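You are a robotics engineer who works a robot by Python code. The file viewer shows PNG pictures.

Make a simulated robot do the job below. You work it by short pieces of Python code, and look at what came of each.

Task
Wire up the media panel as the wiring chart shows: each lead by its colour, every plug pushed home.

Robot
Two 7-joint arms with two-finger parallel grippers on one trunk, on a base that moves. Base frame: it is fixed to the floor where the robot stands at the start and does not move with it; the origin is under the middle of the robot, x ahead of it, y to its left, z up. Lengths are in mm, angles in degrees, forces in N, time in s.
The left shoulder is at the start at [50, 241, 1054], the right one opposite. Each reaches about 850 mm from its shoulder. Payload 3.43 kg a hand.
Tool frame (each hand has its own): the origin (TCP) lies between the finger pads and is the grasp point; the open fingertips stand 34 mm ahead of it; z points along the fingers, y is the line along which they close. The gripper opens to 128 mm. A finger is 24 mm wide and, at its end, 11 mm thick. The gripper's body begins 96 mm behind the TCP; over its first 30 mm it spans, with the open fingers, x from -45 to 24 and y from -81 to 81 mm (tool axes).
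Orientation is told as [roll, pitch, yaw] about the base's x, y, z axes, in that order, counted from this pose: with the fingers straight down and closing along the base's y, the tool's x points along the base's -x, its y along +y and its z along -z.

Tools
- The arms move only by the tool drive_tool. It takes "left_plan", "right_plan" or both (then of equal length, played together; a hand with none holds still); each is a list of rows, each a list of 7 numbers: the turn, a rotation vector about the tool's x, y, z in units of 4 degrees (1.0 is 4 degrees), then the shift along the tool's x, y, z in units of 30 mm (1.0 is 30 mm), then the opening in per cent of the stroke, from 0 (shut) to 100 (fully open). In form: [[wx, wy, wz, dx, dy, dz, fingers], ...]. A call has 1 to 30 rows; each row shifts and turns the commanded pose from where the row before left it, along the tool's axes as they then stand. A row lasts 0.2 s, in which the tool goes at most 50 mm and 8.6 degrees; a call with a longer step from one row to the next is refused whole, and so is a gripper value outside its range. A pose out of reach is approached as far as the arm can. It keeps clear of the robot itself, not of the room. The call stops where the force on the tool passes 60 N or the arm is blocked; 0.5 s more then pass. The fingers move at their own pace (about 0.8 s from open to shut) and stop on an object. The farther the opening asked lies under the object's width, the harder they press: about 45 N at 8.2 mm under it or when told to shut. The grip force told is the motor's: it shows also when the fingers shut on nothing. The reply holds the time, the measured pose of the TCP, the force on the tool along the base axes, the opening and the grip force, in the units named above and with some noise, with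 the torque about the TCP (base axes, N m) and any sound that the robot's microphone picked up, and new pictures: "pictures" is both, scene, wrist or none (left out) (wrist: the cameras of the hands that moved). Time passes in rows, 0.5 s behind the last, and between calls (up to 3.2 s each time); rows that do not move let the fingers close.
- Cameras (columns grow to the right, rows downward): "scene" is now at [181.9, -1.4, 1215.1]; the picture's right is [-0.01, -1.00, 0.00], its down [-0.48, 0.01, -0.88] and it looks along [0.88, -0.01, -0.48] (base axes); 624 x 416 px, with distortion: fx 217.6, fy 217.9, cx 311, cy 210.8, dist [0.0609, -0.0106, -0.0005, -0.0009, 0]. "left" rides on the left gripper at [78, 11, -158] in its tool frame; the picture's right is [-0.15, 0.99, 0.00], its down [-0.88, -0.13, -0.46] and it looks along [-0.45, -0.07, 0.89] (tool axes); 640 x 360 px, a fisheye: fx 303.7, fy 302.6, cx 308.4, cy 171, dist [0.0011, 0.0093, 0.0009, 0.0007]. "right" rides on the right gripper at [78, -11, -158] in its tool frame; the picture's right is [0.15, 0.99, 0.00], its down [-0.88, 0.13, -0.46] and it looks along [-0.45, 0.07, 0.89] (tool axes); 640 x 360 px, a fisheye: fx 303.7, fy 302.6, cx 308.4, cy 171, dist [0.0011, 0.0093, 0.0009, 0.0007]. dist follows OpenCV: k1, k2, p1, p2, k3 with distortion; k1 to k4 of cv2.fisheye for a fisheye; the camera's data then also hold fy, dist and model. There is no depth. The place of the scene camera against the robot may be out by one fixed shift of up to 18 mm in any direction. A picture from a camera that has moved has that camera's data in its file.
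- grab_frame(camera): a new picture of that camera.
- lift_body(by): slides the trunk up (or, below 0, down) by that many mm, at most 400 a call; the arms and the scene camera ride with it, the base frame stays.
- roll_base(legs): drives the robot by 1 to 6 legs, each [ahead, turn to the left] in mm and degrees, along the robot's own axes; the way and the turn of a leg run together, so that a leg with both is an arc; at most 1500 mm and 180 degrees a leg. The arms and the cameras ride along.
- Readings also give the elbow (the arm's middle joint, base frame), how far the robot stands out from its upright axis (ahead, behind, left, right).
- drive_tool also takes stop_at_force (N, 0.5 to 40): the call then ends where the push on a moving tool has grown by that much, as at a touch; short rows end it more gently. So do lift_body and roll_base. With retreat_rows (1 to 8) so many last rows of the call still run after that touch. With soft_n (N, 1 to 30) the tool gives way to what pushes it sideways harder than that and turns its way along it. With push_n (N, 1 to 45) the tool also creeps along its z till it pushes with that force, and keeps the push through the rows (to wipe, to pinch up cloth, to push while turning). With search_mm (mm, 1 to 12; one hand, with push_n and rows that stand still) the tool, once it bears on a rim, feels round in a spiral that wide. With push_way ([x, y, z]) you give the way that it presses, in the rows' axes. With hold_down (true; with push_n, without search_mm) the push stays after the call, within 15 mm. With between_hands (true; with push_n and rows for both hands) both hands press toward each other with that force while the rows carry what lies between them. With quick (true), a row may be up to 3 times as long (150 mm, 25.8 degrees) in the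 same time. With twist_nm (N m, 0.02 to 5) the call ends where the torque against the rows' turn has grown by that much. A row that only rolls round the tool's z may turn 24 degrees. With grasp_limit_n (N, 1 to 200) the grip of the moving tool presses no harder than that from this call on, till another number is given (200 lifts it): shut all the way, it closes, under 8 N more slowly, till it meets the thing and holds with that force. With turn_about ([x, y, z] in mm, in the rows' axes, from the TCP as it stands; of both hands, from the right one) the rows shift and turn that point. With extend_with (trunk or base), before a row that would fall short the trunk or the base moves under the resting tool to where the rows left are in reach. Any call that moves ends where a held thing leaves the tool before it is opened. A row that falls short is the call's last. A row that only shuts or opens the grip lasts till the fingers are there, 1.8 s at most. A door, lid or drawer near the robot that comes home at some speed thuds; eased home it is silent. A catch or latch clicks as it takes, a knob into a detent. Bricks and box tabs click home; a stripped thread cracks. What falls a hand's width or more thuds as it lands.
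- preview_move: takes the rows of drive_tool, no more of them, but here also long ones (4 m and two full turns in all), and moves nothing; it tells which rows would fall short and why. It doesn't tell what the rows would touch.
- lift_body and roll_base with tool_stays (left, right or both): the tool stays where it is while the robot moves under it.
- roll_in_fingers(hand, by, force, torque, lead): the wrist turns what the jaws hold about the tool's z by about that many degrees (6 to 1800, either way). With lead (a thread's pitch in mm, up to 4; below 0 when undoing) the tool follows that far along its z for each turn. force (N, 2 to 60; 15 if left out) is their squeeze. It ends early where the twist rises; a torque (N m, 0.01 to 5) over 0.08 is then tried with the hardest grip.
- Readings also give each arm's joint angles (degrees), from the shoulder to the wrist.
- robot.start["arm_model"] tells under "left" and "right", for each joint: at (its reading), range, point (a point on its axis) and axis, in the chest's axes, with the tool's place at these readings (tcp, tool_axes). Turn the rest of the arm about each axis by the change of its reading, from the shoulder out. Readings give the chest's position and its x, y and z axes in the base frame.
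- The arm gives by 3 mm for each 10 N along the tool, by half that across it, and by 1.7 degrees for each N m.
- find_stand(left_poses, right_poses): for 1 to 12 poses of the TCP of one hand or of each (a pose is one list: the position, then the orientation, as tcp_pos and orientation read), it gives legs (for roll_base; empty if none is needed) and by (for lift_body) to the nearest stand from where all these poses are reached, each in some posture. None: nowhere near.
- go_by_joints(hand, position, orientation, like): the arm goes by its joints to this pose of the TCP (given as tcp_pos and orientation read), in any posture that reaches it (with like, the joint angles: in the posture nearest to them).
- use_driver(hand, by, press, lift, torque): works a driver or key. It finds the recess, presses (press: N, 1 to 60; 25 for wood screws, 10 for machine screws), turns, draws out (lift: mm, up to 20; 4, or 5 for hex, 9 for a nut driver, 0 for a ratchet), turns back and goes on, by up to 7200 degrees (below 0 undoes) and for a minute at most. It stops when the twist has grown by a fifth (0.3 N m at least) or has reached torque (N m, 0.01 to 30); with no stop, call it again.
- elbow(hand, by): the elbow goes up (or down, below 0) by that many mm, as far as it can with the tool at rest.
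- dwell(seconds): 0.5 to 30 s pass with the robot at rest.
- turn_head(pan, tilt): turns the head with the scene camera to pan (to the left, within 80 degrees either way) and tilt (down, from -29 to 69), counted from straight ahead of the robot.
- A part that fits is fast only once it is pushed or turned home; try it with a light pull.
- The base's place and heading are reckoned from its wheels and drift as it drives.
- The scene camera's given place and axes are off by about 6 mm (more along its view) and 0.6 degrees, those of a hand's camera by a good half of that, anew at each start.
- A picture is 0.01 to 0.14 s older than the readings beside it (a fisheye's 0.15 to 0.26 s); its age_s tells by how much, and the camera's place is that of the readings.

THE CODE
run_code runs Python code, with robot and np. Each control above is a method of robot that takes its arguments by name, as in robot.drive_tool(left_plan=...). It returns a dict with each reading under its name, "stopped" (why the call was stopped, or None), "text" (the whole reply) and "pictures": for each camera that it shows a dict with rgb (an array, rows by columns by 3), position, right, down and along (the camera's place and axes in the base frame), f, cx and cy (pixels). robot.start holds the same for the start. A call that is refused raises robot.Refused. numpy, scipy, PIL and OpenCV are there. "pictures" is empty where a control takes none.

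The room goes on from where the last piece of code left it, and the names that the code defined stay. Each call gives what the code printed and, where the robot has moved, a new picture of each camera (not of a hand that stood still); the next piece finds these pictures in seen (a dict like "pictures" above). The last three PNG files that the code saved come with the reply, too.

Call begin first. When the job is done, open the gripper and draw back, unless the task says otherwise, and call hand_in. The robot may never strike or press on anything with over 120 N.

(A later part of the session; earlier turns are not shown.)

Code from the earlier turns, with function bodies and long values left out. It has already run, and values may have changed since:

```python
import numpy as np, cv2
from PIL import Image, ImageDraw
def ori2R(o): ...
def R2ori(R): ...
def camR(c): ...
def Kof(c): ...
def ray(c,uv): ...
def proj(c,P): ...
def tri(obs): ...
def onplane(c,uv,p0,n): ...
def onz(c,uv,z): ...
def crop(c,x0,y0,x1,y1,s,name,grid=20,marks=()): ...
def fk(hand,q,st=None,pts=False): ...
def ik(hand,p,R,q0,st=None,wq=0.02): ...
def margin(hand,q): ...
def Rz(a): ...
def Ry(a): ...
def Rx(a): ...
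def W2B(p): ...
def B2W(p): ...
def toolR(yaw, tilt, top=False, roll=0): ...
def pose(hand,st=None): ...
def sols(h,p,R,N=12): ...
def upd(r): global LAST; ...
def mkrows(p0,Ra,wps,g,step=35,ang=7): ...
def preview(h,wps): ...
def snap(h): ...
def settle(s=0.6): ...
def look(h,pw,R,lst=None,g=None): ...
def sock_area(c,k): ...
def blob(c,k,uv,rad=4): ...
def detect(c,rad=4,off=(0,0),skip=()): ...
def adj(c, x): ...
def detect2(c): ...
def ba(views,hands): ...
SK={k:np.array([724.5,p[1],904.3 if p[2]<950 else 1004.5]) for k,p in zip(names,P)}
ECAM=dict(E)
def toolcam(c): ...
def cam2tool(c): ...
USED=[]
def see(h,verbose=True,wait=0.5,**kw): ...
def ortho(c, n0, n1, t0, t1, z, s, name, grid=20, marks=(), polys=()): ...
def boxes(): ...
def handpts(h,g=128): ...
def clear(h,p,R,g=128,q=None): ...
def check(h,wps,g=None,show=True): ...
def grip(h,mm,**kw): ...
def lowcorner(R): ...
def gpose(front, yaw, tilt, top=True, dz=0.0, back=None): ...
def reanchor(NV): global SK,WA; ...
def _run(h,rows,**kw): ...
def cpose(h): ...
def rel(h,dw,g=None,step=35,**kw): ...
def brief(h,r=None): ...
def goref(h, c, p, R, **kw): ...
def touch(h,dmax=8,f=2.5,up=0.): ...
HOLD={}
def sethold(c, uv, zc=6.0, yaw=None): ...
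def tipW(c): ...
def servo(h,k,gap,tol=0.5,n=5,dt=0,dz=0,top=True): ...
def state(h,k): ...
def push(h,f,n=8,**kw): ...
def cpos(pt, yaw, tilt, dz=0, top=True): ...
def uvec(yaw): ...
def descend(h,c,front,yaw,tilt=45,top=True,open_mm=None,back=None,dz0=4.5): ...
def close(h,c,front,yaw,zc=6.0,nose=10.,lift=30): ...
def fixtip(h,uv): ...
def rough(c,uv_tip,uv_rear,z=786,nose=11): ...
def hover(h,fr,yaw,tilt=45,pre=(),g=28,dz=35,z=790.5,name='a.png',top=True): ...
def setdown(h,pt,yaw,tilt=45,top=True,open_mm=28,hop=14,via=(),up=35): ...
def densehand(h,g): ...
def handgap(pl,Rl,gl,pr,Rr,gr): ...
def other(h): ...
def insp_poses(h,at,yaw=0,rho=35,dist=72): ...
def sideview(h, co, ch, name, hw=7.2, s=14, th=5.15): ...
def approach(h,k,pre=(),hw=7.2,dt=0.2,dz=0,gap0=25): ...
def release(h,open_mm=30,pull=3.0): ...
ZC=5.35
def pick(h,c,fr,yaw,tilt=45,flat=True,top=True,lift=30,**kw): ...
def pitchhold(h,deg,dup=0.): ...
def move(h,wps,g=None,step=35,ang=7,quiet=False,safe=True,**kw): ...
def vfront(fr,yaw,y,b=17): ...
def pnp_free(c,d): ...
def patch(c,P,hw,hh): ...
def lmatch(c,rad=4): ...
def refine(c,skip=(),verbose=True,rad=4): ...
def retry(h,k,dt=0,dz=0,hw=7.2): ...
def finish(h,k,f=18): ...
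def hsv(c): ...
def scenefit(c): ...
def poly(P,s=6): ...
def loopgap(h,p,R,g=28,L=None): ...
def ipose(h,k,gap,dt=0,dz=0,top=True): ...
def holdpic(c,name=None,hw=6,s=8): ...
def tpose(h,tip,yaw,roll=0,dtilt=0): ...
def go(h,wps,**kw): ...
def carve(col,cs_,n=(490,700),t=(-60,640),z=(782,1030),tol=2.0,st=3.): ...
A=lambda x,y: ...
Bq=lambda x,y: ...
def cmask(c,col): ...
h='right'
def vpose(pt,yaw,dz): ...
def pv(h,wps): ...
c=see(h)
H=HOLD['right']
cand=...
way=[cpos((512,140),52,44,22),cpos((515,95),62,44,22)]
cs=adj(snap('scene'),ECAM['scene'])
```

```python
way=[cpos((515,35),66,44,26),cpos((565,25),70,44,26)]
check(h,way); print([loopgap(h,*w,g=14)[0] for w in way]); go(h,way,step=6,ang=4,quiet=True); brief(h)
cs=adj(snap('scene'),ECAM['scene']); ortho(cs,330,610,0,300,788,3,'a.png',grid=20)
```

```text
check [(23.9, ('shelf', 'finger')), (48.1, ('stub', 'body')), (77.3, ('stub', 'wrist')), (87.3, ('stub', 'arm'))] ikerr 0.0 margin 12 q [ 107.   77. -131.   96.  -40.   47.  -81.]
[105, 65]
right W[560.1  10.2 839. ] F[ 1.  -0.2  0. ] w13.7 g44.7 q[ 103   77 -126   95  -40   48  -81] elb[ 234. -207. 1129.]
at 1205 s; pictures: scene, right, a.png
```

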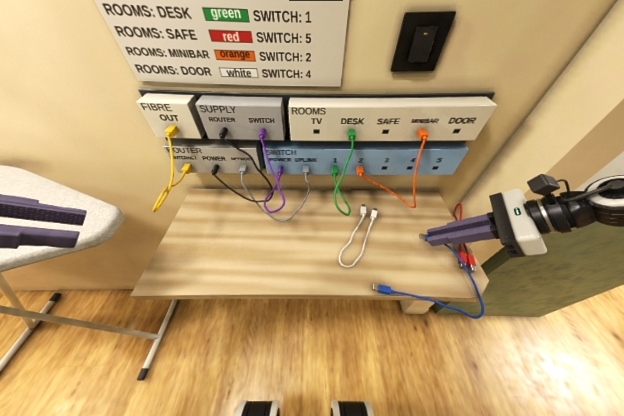

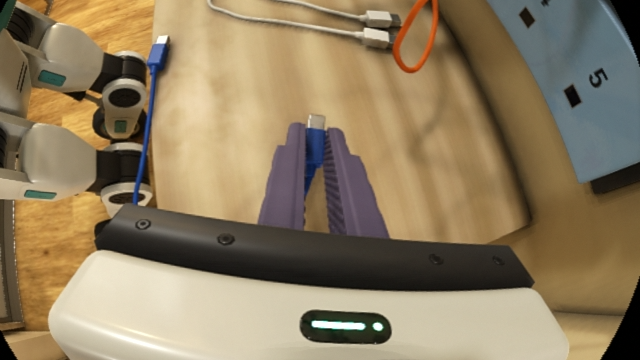

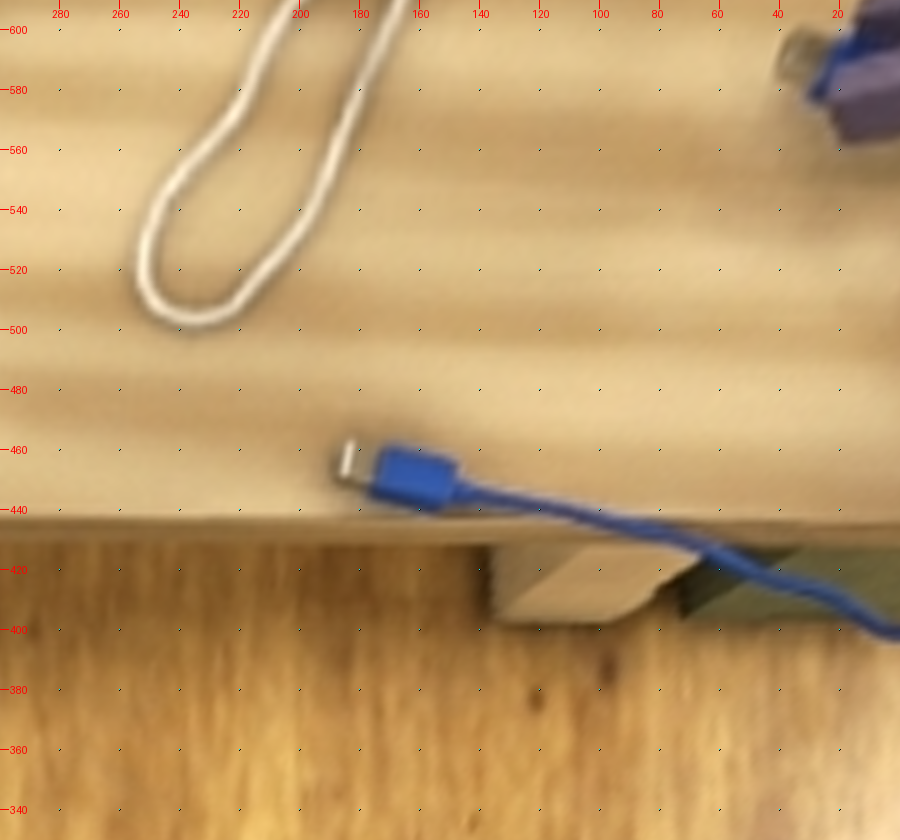

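```python
h='left'
way=[cpos((440,470),-88,52,90),cpos((450,260),-92,58,45),cpos((456,183),-93,58,22)]
print([loopgap(h,*w)[0] for w in way], handgap(*way[-1],24,*pose('right'),14)); check(h,way); grip(h,24)
go(h,way,step=20,quiet=True); brief(h); c=see(h)
ortho(c,425,485,135,205,790,10,'a.png',grid=10,marks=[(454,174)])
```

```text
[96, 8, 14] 144.00482524789356
check [(22.0, ('shelf', 'finger')), (62.9, ('shelf', 'body')), (101.1, ('shelf', 'wrist')), (130.3, ('shelf', 'arm'))] ikerr 0.0 margin 15 q [  90.   20. -122.  107.  -39.    3.  -63.]
left W[461.6 201.9 830.3] F[-0.9  0.1  1.3] w23.6 g0.1 q[  90   20 -121  106  -46    4  -56] elb[ 448.  661. 1105.]
pic 336 marks 1 res 0.03 x [-0.45  0.08 -0.61  0.02 -0.08 -0.02] tcpW [462.25 203.12 830.97]
at 1214 s; pictures: scene, left, a.png
```

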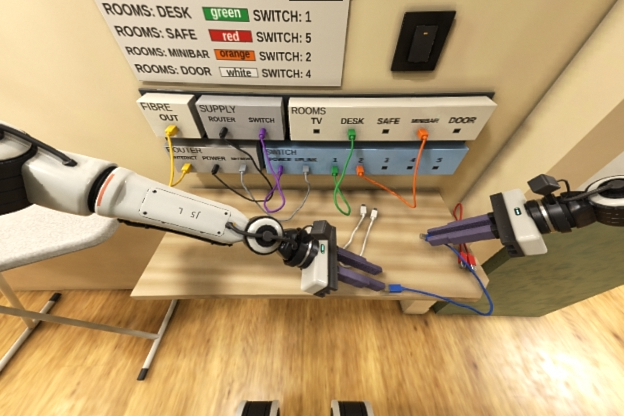

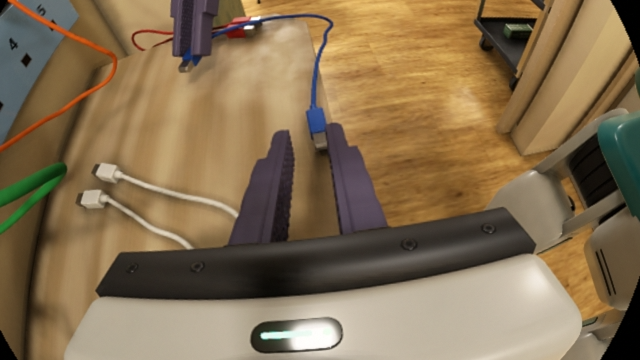

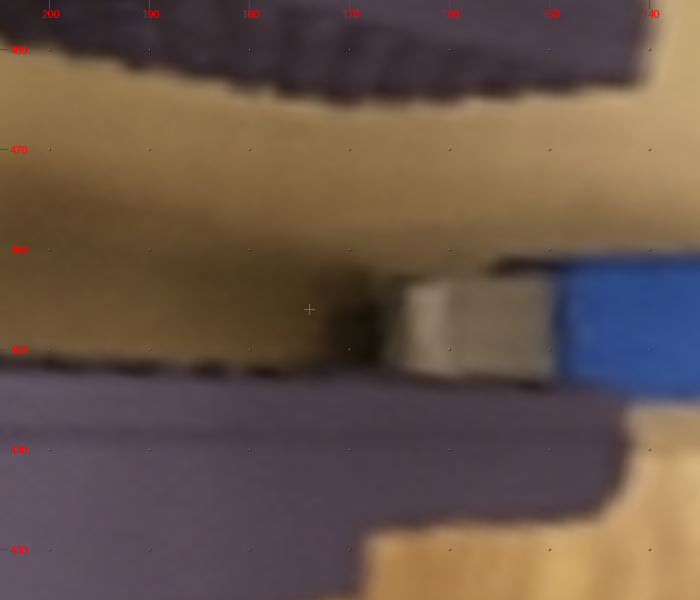

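```python
off=B2W(c['tcp']-c['tcp2'])
move(h,[cpos((452.3+off[0],160+off[1]),-92,58,14)],step=12,quiet=True); c=see(h,verbose=False)
cw=B2W(c['tcp2']+lowcorner(c['R2'])); print(cw)
ortho(c,425,485,110,180,790,10,'a.png',grid=10,marks=[cw])
```

```text
[455.5  157.96 793.77]
at 1215 s; pictures: scene, left, a.png
```

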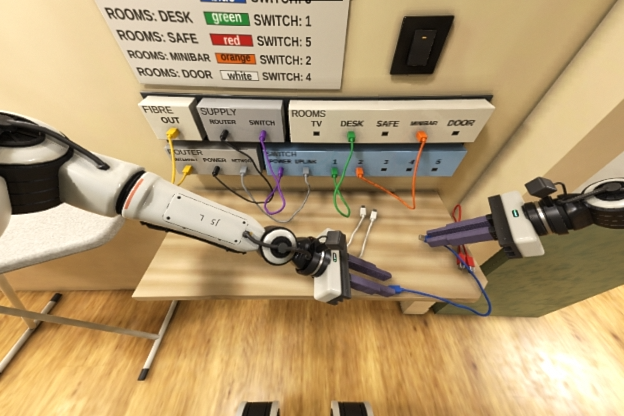

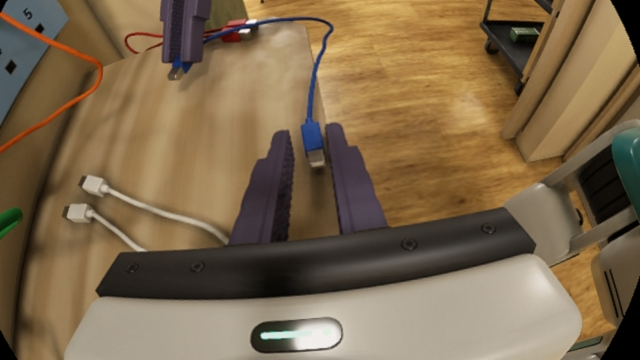

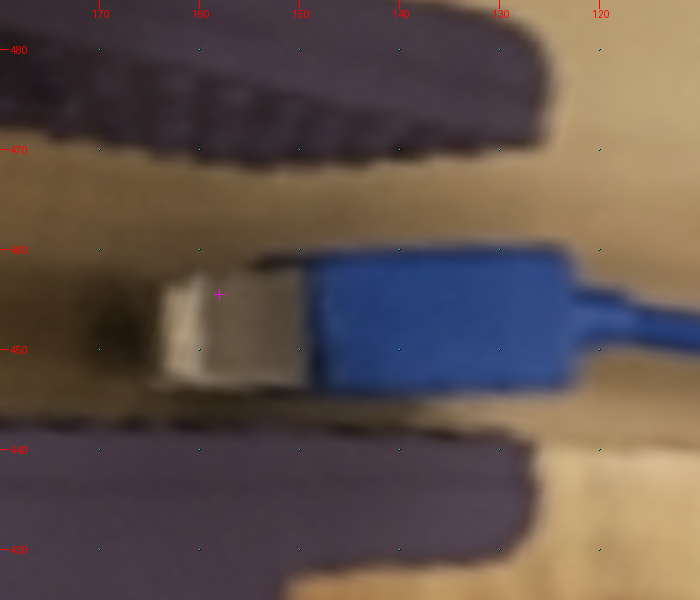

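```python
rel(h,(-3.2,-1.0,-8),step=4); touch(h,dmax=10); c=see(h,verbose=False); cw=B2W(c['tcp2']+lowcorner(c['R2'])); print(cw)
I1=ortho(c,425,485,110,180,790,8,None,grid=10,marks=[cw])
rel(h,(0,0,0.4)); grip(h,0,grasp_limit_n=25); brief(h); c=see(h,verbose=False); cw=B2W(c['tcp2']+lowcorner(c['R2'])); print(cw)
I2=ortho(c,425,485,110,180,790,8,None,grid=10,marks=[cw]); Image.fromarray(np.hstack([I1,I2])).save('a.png')
```

```text
touch True corner [451.34 156.79 780.91] F [-0.32  0.01  1.  ]
[451.86 157.8  779.13]
left W[451.8 179.  809.1] F[ 0.4 -0.5  0.7] w10.7 g22.6 q[  87   14 -124  103  -46   -2  -55] elb[ 455.  628. 1100.]
[451.65 157.61 779.12]
at 1221 s; pictures: scene, left, a.png
```

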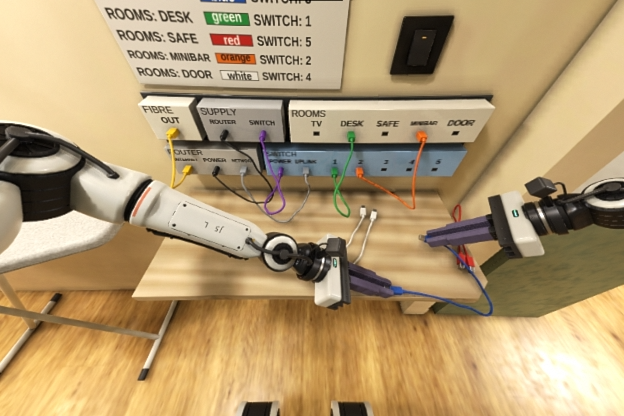

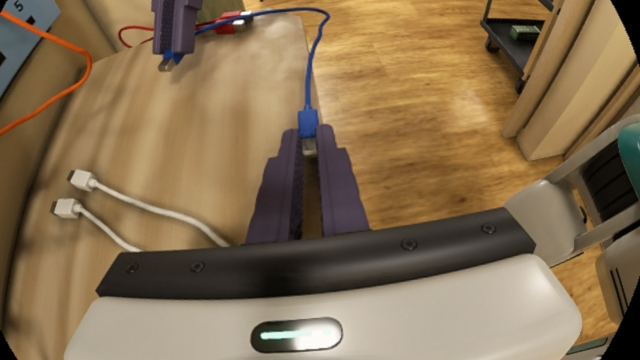

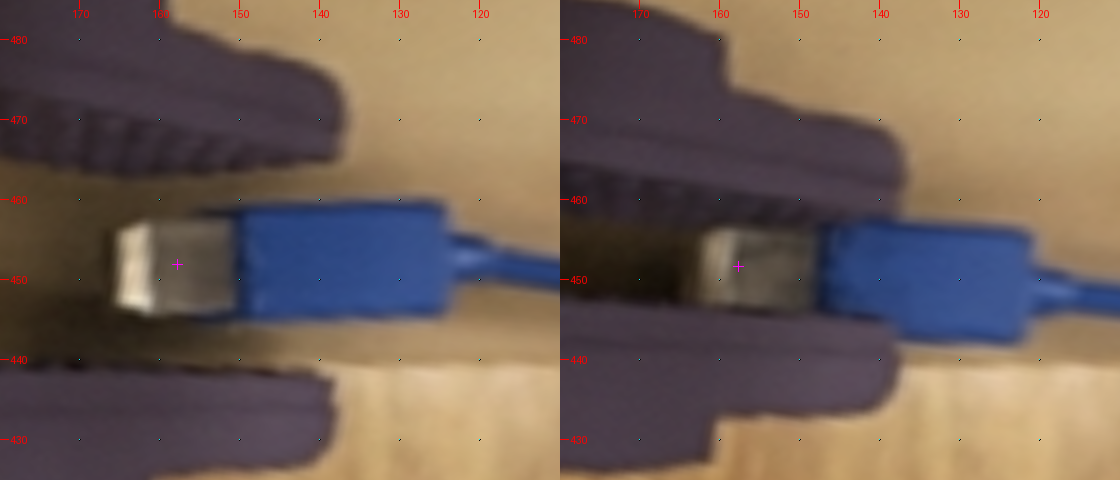

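```python
rel('left',(0,0,8),step=4)
go('right',[tpose('right',(585,70,850),52)],step=8,ang=4,quiet=True)
w=cpos((460,240),-92,58,10); print(loopgap('left',*w,g=11)); go('left',[w],step=8,quiet=True); brief('left')
h='right'; way=[tpose(h,(605,128,905),18),ipose(h,'s3',50)]
print([loopgap(h,*w,g=14) for w in way+[ipose(h,'s3',-12)]],[round(handgap(*pose('left'),11,*w,14)) for w in way])
go(h,way,step=10,ang=4); c=see(h); cl=see('left',verbose=False)
Image.fromarray(cl['rgb']).resize((1280,720),Image.LANCZOS).save('a.png')
```

```text
(32, array([   0.,    0., -181.]), array([537., 400., 939.]))
left W[460.2 265.  818.3] F[-0.  -0.6 -1.3] w10.6 g22.2 q[  85   32 -119  111  -50    8  -61] elb[ 418.  724. 1086.]
[(57, array([12., 18., 34.]), array([647.,  77., 913.])), (24, array([12., 26.,  8.]), array([650.,  80., 930.])), (24, array([-12.,  26., -31.]), array([656.,  80., 946.]))] [161, 136]
right W[632.  127.8 930.2] F[-0.5 -0.8 -0.3] w13.7 g45.4 q[ 105   52 -112  124 -134   67   86] elb[ 354. -141. 1171.]
   err 2.2 mm 0.1 deg
pic 340 marks 11 res 0.41 x [ 0.51  0.25 -0.51 -0.09 -0.03  0.  ] tcpW [632.25 126.95 930.65]
at 1230 s; pictures: scene, right, left, a.png
```

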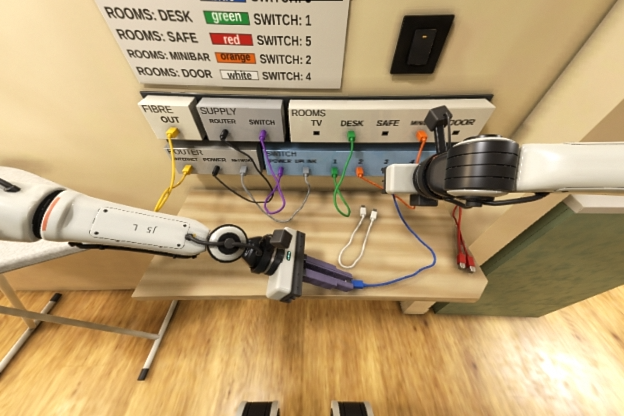

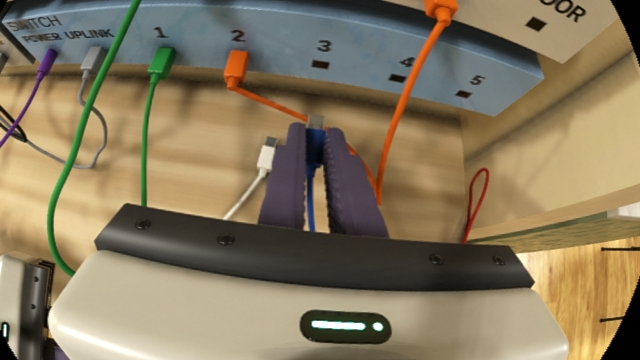

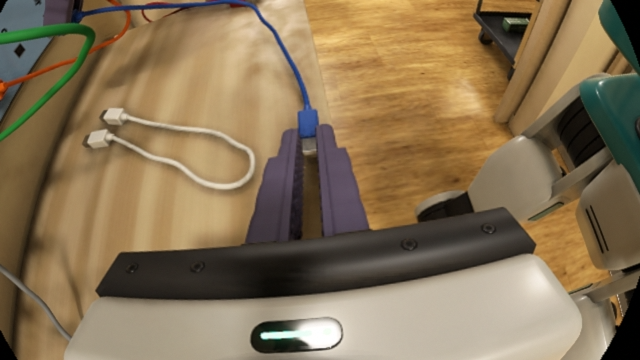

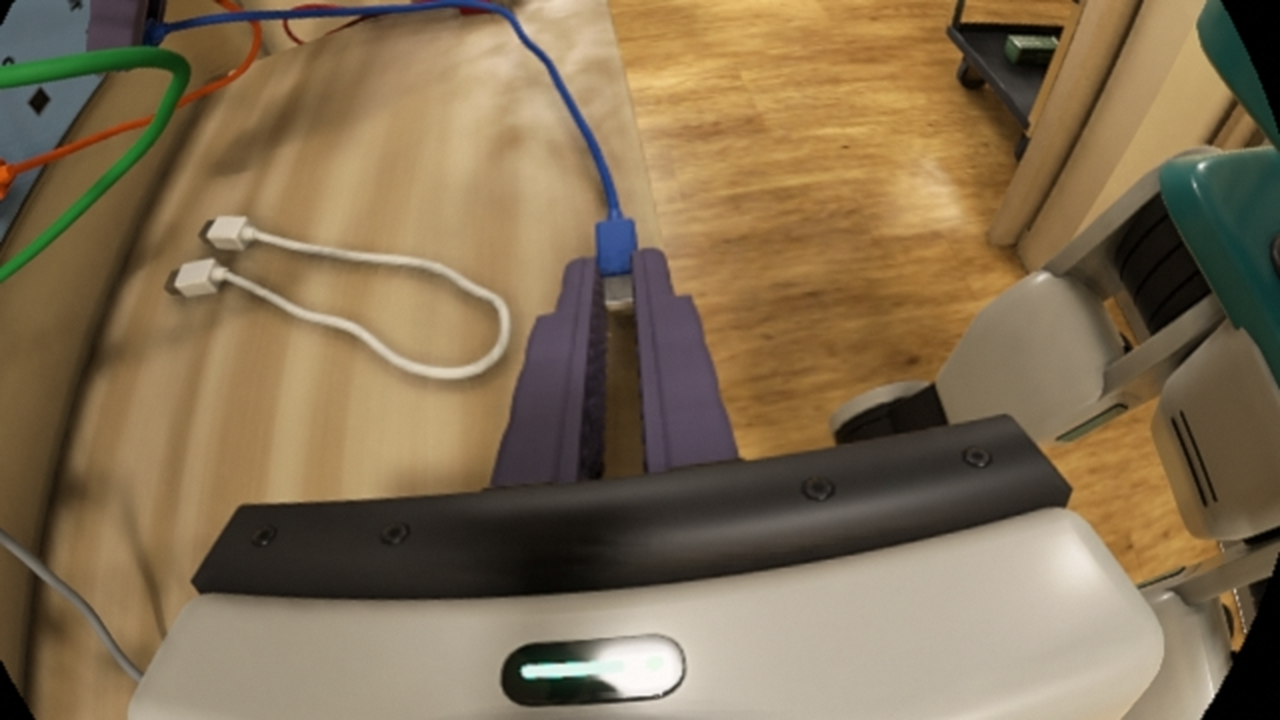

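```python
d=approach(h,'s3'); print(d)
```

```text
check [(36.6, ('panel', 'finger')), (77.1, ('wall', 'finger')), (107.3, ('panel', 'cam')), (118.5, ('panel', 'body'))] ikerr 0.0 margin 25 q [ 105.   49. -112.  119. -132.   64.   83.]
servo 10 err [20.22  2.44  0.74] yaw 0.0 pitch -0.2 roll -0.2
servo 11 err [ 1.93 -0.46 -0.68] yaw -0.0 pitch -0.2 roll -0.2
servo 12 err [-0.1   0.82  0.57] yaw -0.0 pitch -0.2 roll -0.3
servo 8 err [-0.11 -0.38 -0.47] yaw -0.0 pitch -0.2 roll -0.2
right W[685.4 129.5 931.2] F[-1.5 -0.6 -0.6] w13.7 g45.2 q[ 104   46 -112  112 -130   62   81] elb[ 372. -119. 1170.] | stopped in row 17 (right hand): the force on the tool changed by as much as was asked; the commanded pose now lies on the row's line, as far along as the tool got
nose - socket [ 5.7   0.29 -0.03] 11 F [-0.44 -1.61 -2.5 ]
[ 5.7   0.29 -0.03]
at 1240 s; pictures: scene, right, a.png
```

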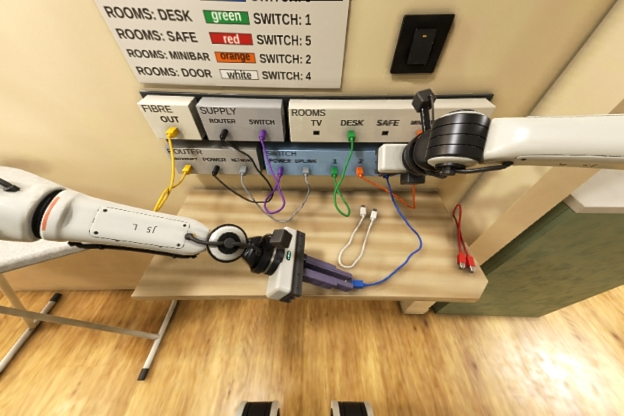

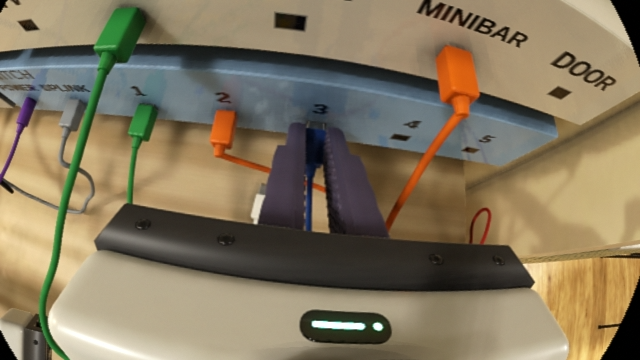

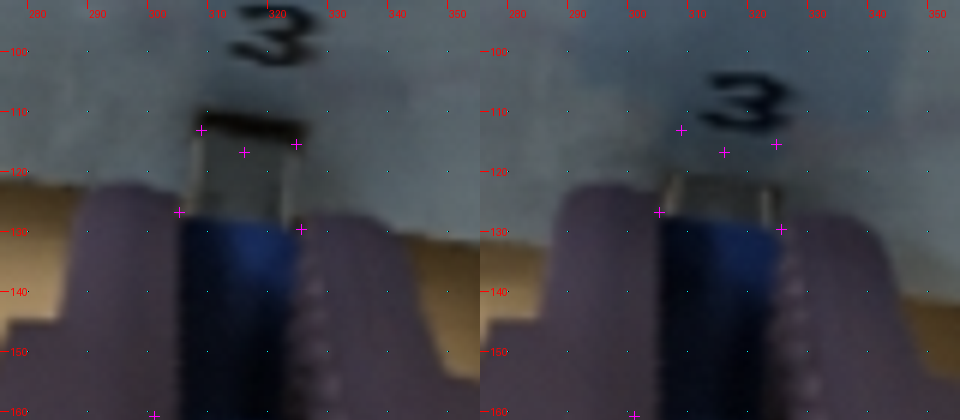

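```python
r=push(h,18,n=10); c=state(h,'s3'); d=tipW(c)[0]-SK['s3']; I1=holdpic(c,s=6,hw=7.2)
if 'snap' in r['text']:
    F=B2W(settle(0.5)[h+'_contact_force']); rel(h,(min(0,F[0]+2)*0.4,0,0)); grip(h,20); brief(h)
    rel(h,(-3.5,0,0)); grip(h,0); c=state(h,'s3'); p0=c['tcp2']
    r=push(h,16,n=8); c=state(h,'s3'); print('advanced',B2W(c['tcp2']-p0)); I2=holdpic(c,s=6,hw=7.2)
    Image.fromarray(np.hstack([I1,I2])[:420]).save('a.png')
```

```text
right W[691.8 129.5 931.8] F[-20.3  -4.6   0.8] w13.7 g44.4 q[ 104   45 -111  110 -128   61   79] elb[ 378. -118. 1175.] | heard: snap
nose - socket [11.16  0.37 -0.1 ] 10 F [-19.96  -5.54   0.4 ]
right W[690.5 129.9 931.8] F[-0.1  0.5  0.1] w19.7 g0.0 q[ 104   46 -111  110 -129   62   79] elb[ 374. -121. 1174.]
nose - socket [8.69 0.74 1.09] 11 F [-0.   -1.99 -0.3 ]
right W[689.8 131.5 933.4] F[-15.5  -4.8   4.1] w13.6 g44.9 q[ 104   45 -111  110 -128   62   79] elb[ 378. -119. 1175.]
nose - socket [9.37 0.79 0.91] 6 F [-15.82  -4.03   4.1 ]
advanced [1.   0.12 0.34]
at 1249 s; pictures: scene, right, a.png
```

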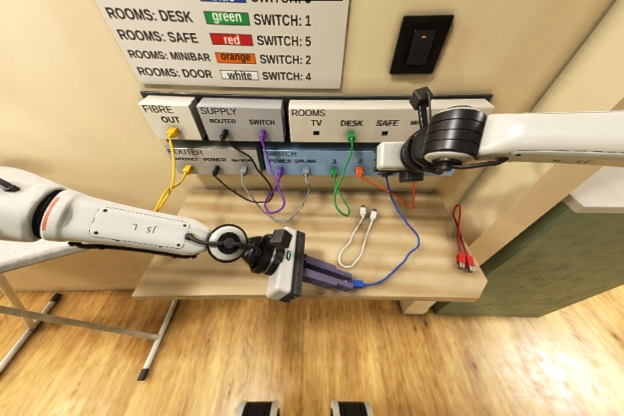

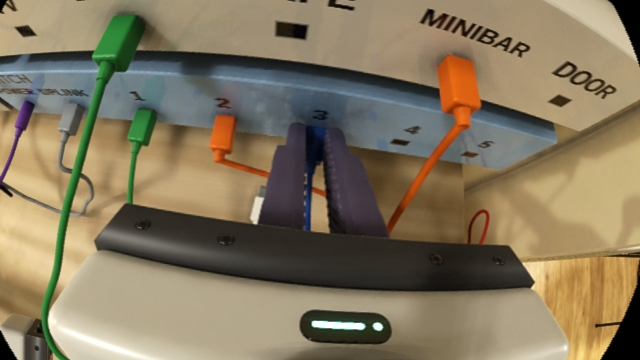

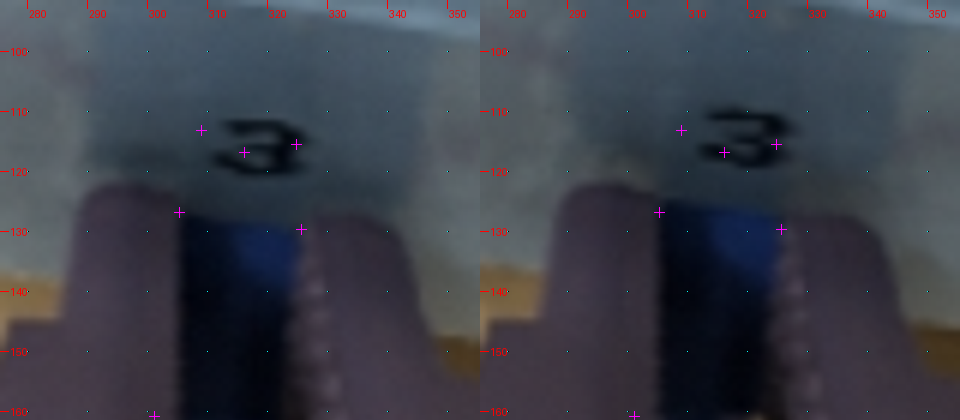

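```python
release(h,open_mm=26); USED.append('s3')
rel(h,(-18,0,25),step=8); c=see(h,verbose=False); k='s3'
uv=proj(c,W2B(SK[k])); crop(c,uv[0]-45,uv[1]-30,uv[0]+45,uv[1]+50,4,'b.png',grid=0,marks=proj(c,[W2B(SK[k]+[-a,b*7.2,5.3]) for a in (0,25.5) for b in (-1,1)]))
rel(h,(-50,0,35),step=12)
way=[cpos((540,100),35,42,190),cpos((470,60),80,44,130)]
print([loopgap(h,*w)[0] for w in way],[round(handgap(*pose('left'),11,*w,26)) for w in way]); go(h,way,step=15,quiet=True); brief(h)
c=see(h); cs=adj(snap('scene'),ECAM['scene']); ortho(cs,400,700,0,320,788,3,'a.png',grid=20)
```

```text
pull [ 3.77 -1.65 -0.2 ] moved [-1.09 -0.87 -1.9 ] []
re-push [-9.47 -4.23  2.4 ]
right W[688.8 129.1 932.6] F[ 0.2 -0.   0. ] w25.8 g0.0 q[ 103   46 -110  111 -130   62   79] elb[ 372. -121. 1166.]
[96, 150] [200, 188]
right W[470.3  46.4 941.6] F[-0.2  1.2  0.7] w25.8 g0.0 q[ 106   92 -108  116  -52   66  -65] elb[ 163. -221. 1120.]
pic 351 marks 7 res 0.19 x [ 0.37  1.29 -0.31  0.05  0.    0.16] tcpW [472.5   45.45 941.49]
at 1262 s; pictures: scene, right, b.png, a.png
```

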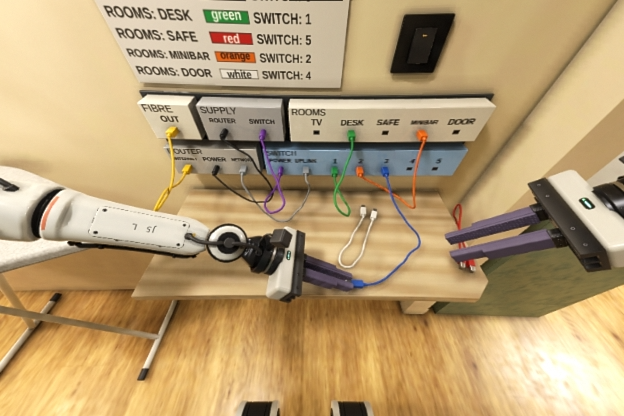

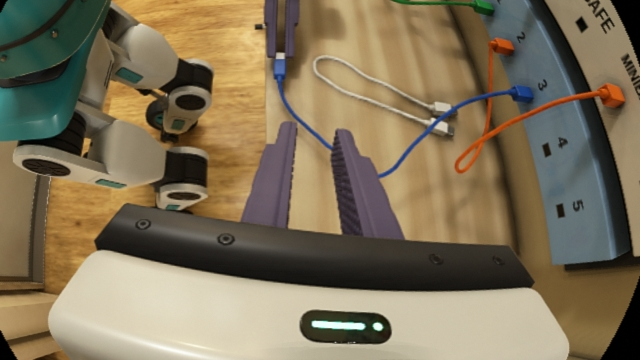

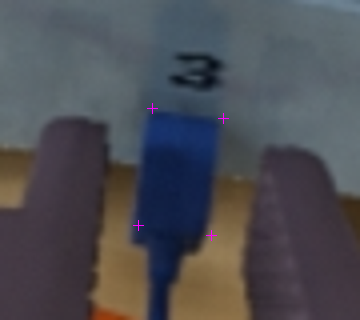

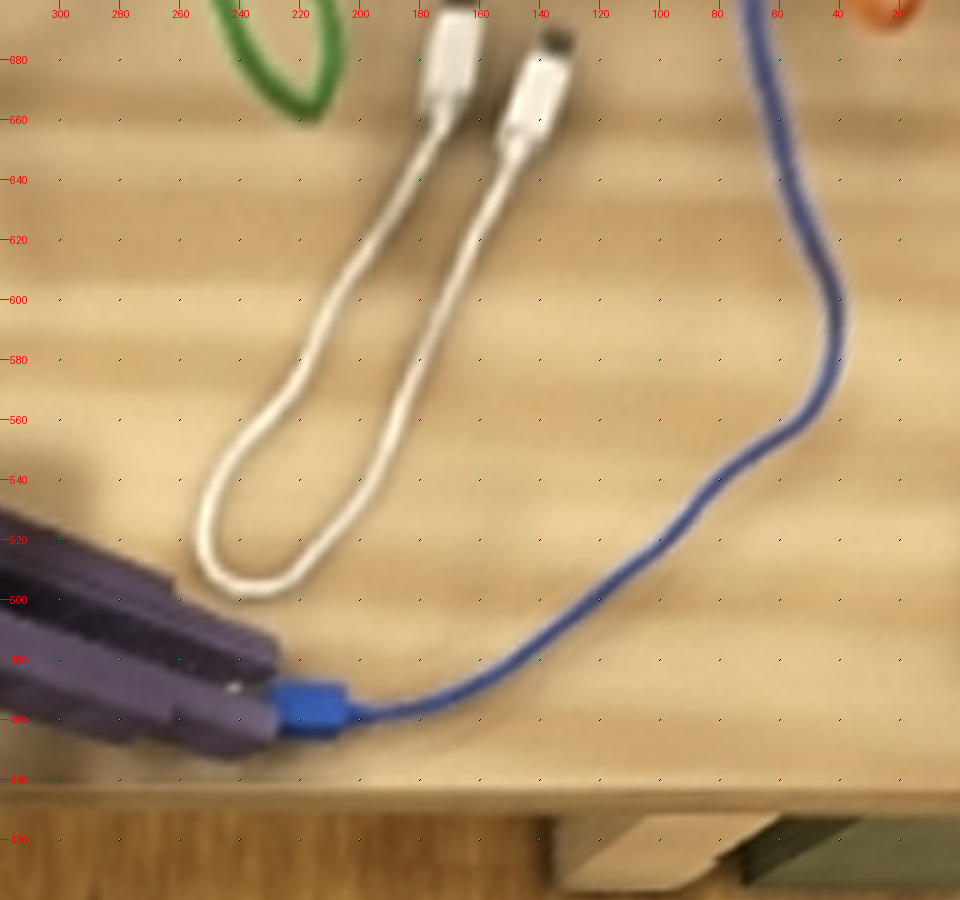

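```python
rel('left',(0,0,-5),step=4); touch('left',dmax=9); cl=see('left',verbose=False); cw=B2W(cl['tcp2']+lowcorner(cl['R2'])); print(cw)
I1=ortho(cl,430,490,190,260,790.7,8,None,grid=10,marks=[cw])
fr=(cw[0]-1.0,cw[1]-11.3); h='right'
way=[cpos((455,150),85,45,60),gpose(fr,86,45,True,20,back=30)]
print([loopgap(h,*w)[0] for w in way],[round(handgap(*pose('left'),11,*w,26)) for w in way])
go(h,way,step=12,quiet=True); brief(h); c=see(h)
I2=ortho(c,430,490,190,260,790.7,8,None,grid=10,marks=[fr]); Image.fromarray(np.hstack([I1,I2])).save('a.png')
```

```text
touch True corner [460.18 240.48 780.51] F [ 0.85 -0.05  0.9 ]
[458.92 243.31 778.85]
[122, 107] [82, 18]
right W[458.9 187.3 830.7] F[0.1 0.  0.6] w25.8 g0.1 q[  91   70 -117  122  -64   34  -58] elb[ 275. -194. 1118.]
pic 354 marks 0 res 0.00 x [0. 0. 0. 0. 0. 0.] tcpW [459.03 188.95 830.66]
at 1269 s; pictures: scene, right, left, a.png
```

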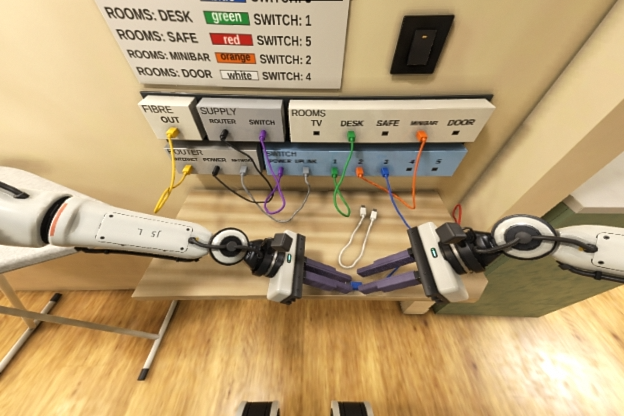

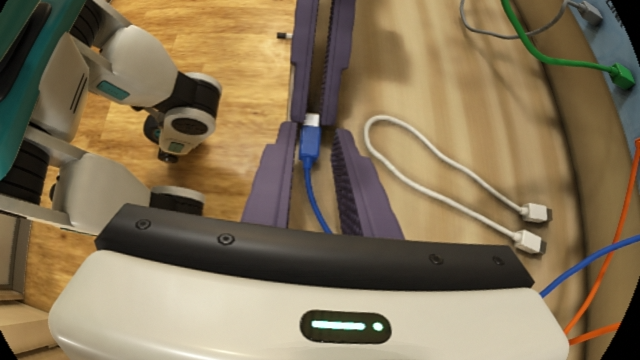

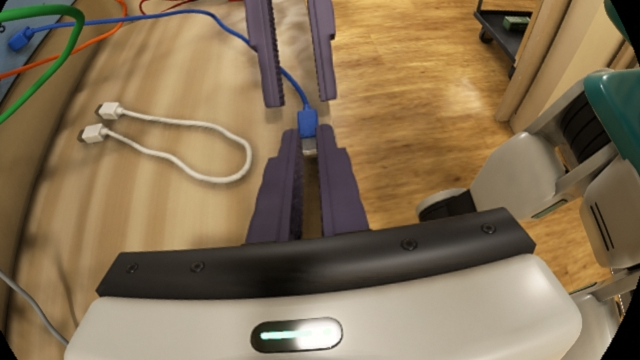

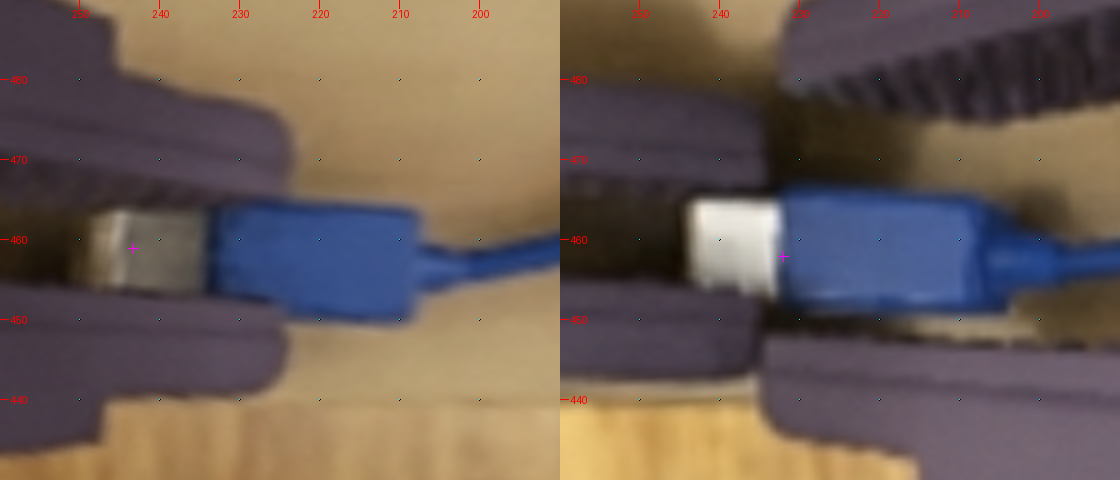

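```python
fr=(459,232.5)
c=descend(h,c,fr,87,45,back=22.5)
I1=ortho(c,428,492,190,254,790.7,7.5,None,grid=10,marks=[fr])
c2=close(h,c,fr,87,zc=ZC,nose=12,lift=0)
grip('left',22,grasp_limit_n=200); rel('left',(0,30,12),step=8); brief('left')
rel(h,(0,0,20),step=8); c2=see(h,verbose=False); brief(h)
I2=holdpic(c2,s=6,hw=7.2).crop((0,0,480,480)); Image.fromarray(np.hstack([I1,I2])).save('a.png')
```

```text
touch True corner [458.7  210.52 780.83] F [-0.37 -1.16  0.1 ]
corner [458.04 210.86 780.48] front ahead 21.7 left 0.2 0
right W[457.8 194.9 813.3] F[ 0.8 -0.9  0.8] w13.7 g45.2 q[  88   67 -118  121  -65   31  -60] elb[ 284. -189. 1111.]
width 13.7 F [0.42 0.34 0.4 ]
left W[462.3 294.1 820.4] F[ 0.8 -0.4  0.2] w21.7 g0.1 q[  82   39 -116  112  -51   13  -64] elb[ 400.  757. 1082.]
right W[456.8 192.4 832.5] F[-0.7 -0.2 -0.9] w13.7 g45.0 q[  90   69 -117  122  -65   34  -58] elb[ 276. -190. 1116.]
at 1278 s; pictures: scene, right, left, a.png
```

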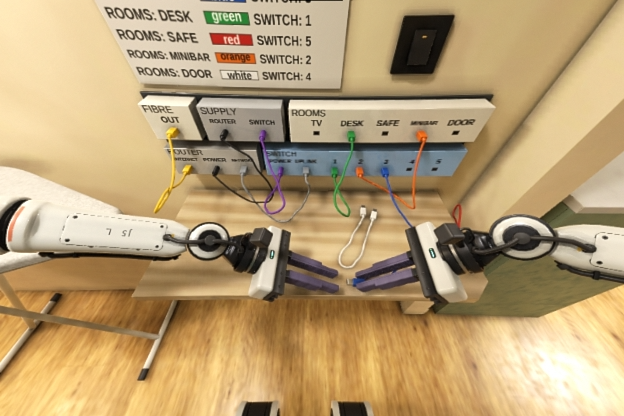

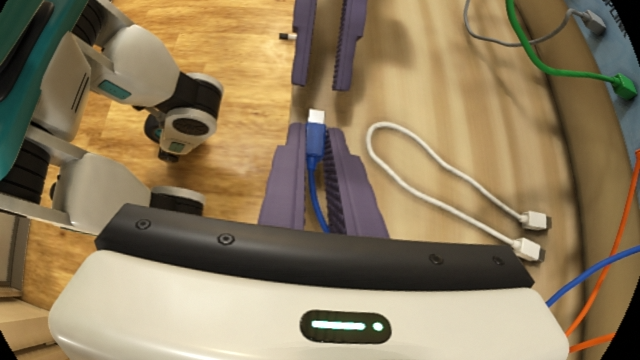

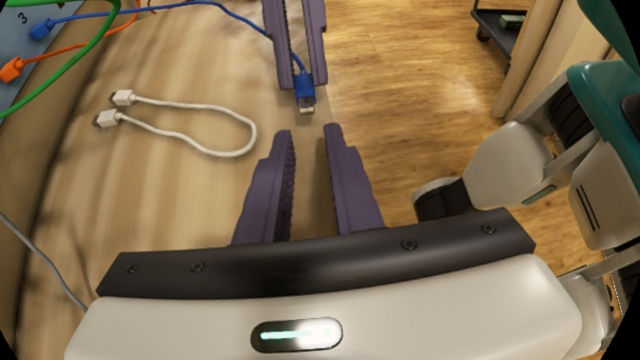

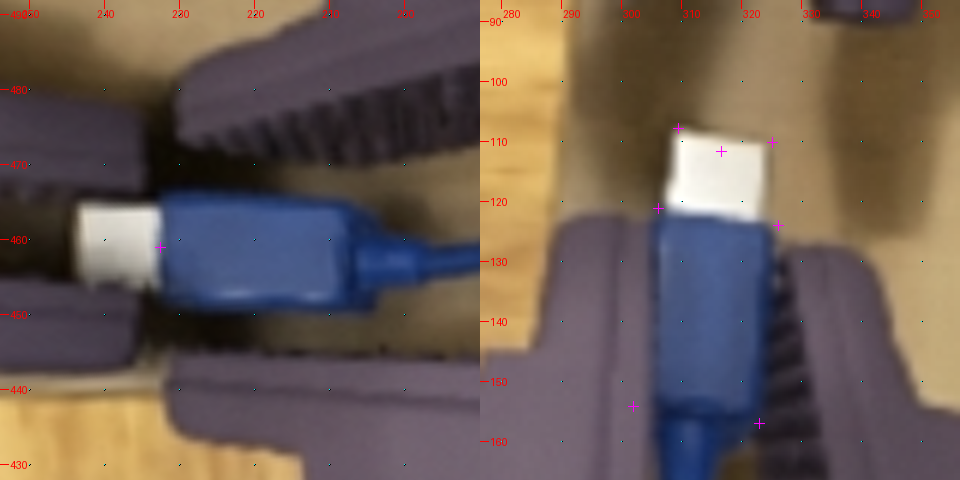

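```python
go('left',[cpos((440,480),-88,50,80),(W2B((440,650,960)),toolR(-72,52,True))],step=20,quiet=True)
way=[tpose(h,(470,240,900),80),tpose(h,(500,240,1035),58),tpose(h,(585,280,1055),22),ipose(h,'tv',50,dz=6)]
print([loopgap(h,*w,g=14)[0] for w in way+[ipose(h,'tv',-12)]]); check(h,way+[ipose(h,'tv',-12)]); print(pv(h,way+[ipose(h,'tv',-12)]))
go(h,way,step=12,ang=5); c=see(h); cl=see('left',verbose=False)
Image.fromarray(cl['rgb']).resize((1280,720),Image.LANCZOS).save('a.png')
```

```text
[73, 124, 96, 57, 54]
check [(4.5, ('panel', 'finger')), (45.0, ('wall', 'finger')), (67.4, ('shelf', 'finger')), (101.9, ('panel', 'body'))] ikerr 0.0 margin 6 q [ 118.   15. -110.   96. -110.   69.   88.]
every row is in reach
right W[ 624.2  309.  1038.6] F[ 0.5 -0.  -0.5] w13.7 g44.9 q[ 123   16 -109  109 -109   74   98] elb[ 405.   23. 1285.]
   err 1.6 mm 0.6 deg
pic 359 marks 6 res 0.23 x [-0.4   1.71  0.9  -0.08 -0.05 -0.07] tcpW [ 624.07  308.71 1039.06]
at 1292 s; pictures: scene, right, left, a.png
```

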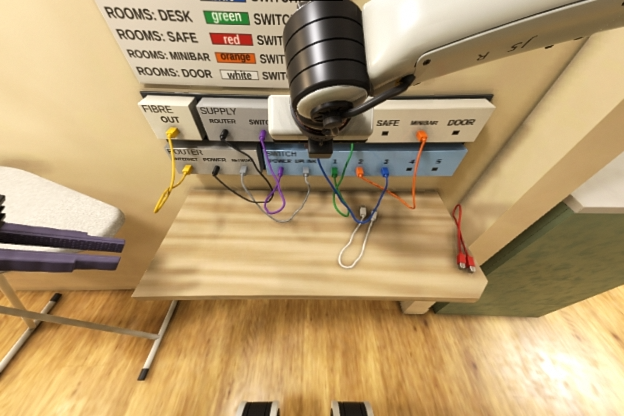

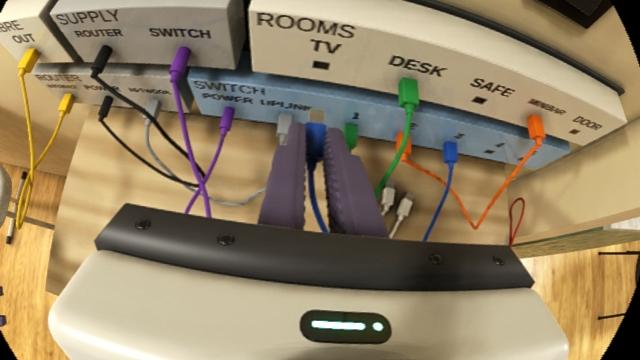

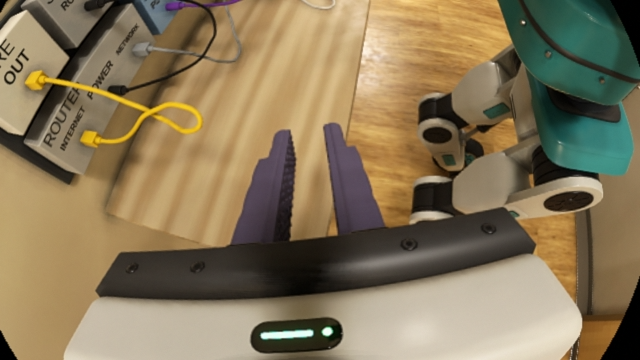

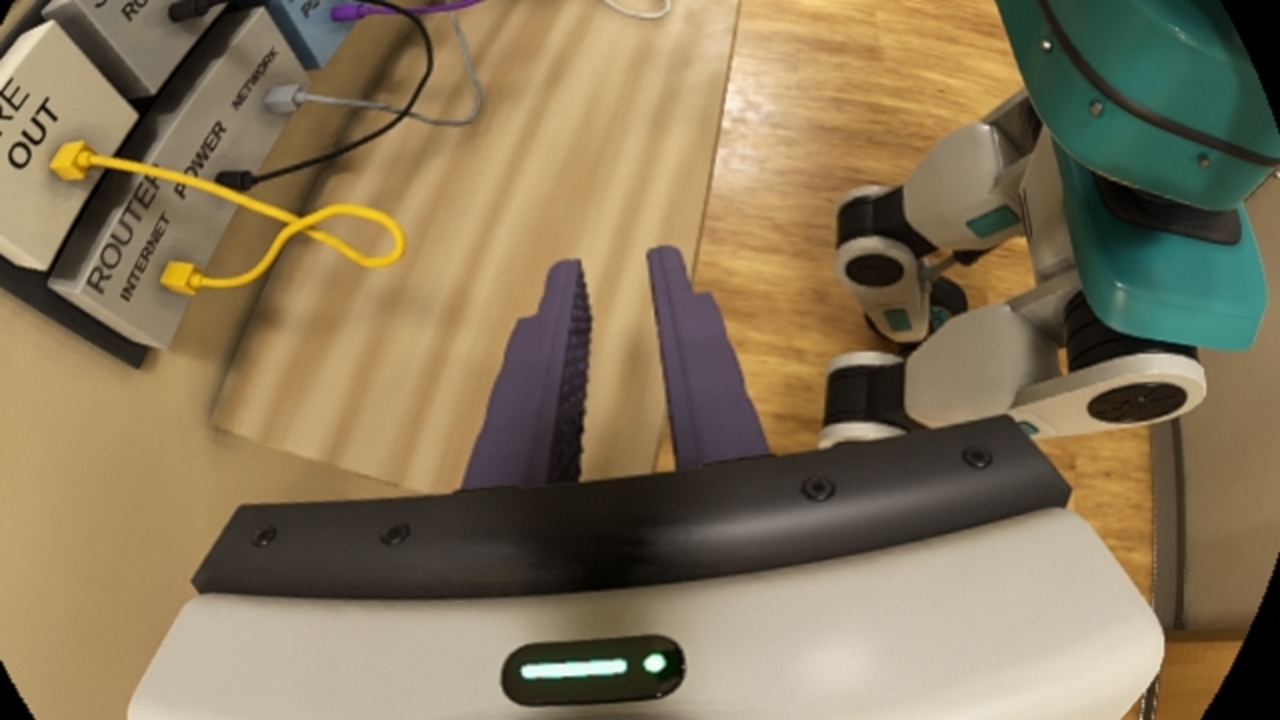

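```python
d=approach(h,'tv'); print(d)
```

```text
check [(41.5, ('panel', 'finger')), (82.0, ('wall', 'finger')), (135.1, ('panel', 'body')), (148.2, ('wall', 'cam'))] ikerr 0.0 margin 37 q [ 121.   15. -110.  104. -110.   71.   95.]
servo 16 err [23.09  0.56 -1.38] yaw 0.0 pitch -0.2 roll -0.2
servo 11 err [-0.46  0.31  1.56] yaw -0.0 pitch 0.1 roll -0.2
servo 13 err [-0.49 -0.65  0.48] yaw -0.0 pitch 0.1 roll -0.2
servo 12 err [-0.47 -0.63  0.53] yaw 0.0 pitch 0.1 roll -0.2
servo 14 err [-0.48  0.43 -0.42] yaw -0.0 pitch 0.1 roll -0.2
right W[ 681.5  310.9 1031.2] F[-0.6 -1.1  0.4] w13.7 g45.2 q[ 119   14 -111   97 -110   69   90] elb[ 416.   35. 1269.] | stopped in row 18 (right hand): the force on the tool changed by as much as was asked; the commanded pose now lies on the row's line, as far along as the tool got
nose - socket [ 5.82  0.12 -0.21] 8 F [-0.22 -1.96 -0.4 ]
[ 5.82  0.12 -0.21]
at 1303 s; pictures: scene, right, a.png
```

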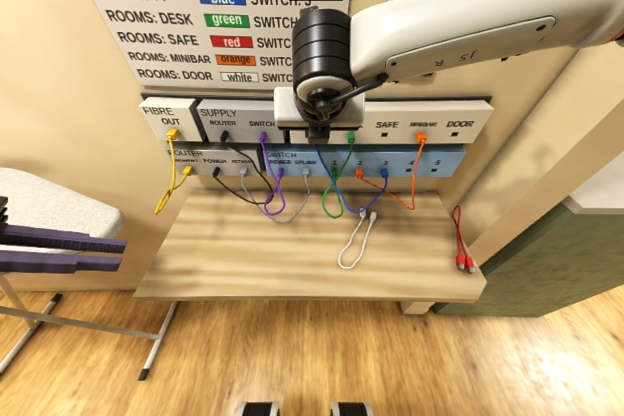

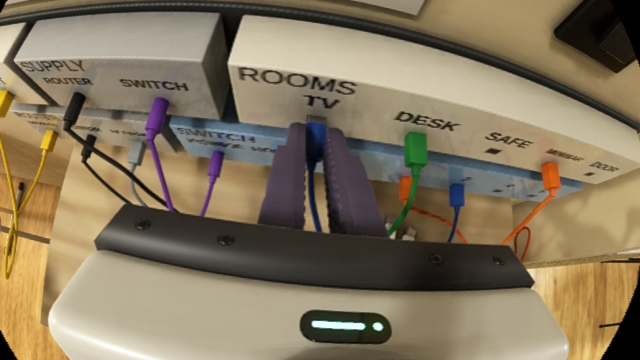

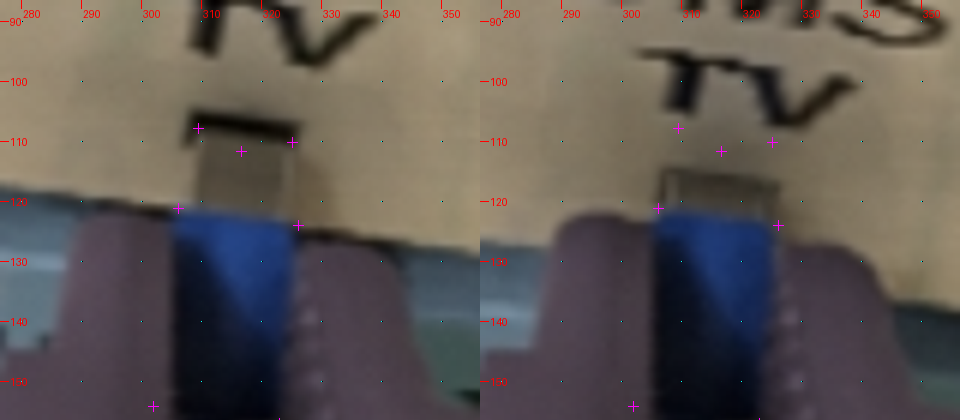

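```python
finish(h,'tv')
way=[cpos((600,250),10,40,300),cpos((500,100),40,32,270),cpos((500,-20),30,25,130)]
print([loopgap(h,*w)[0] for w in way]); check(h,way)
go(h,way,step=20,quiet=True); brief(h); c=see(h)
```

```text
right W[ 687.3  309.3 1032.3] F[-17.8  -5.4   2. ] w13.7 g44.8 q[ 118   13 -111   95 -109   68   88] elb[ 421.   37. 1268.] | heard: snap
nose - socket [11.76  0.16 -0.36] 9 F [-16.92  -5.53   1.8 ]
pull [ 6.35 -0.52 -1.9 ] moved [-0.24  0.76 -1.5 ] []
re-push [-11.31  -2.72   0.7 ]
right W[ 689.5  310.3 1030.8] F[-0.2 -0.2  0. ] w29.9 g0.0 q[ 118   14 -111   96 -110   68   89] elb[ 421.   38. 1268.]
[107, 159, 152]
check [(81.9, ('panel', 'finger')), (118.7, ('wall', 'finger')), (128.1, ('stub', 'body')), (130.0, ('shelf', 'finger'))] ikerr 0.0 margin 14 q [ 116.   94. -108.  127.  -88.   72.    4.]
right W[497.9 -22.2 946.7] F[-0.   0.4  0.4] w29.9 g0.1 q[ 112   94 -105  127  -88   72    4] elb[ 154. -219. 1123.]
pic 369 marks 0 res 0.00 x [0. 0. 0. 0. 0. 0.] tcpW [499.05 -22.31 947.32]
at 1318 s; pictures: scene, right, b.png
```

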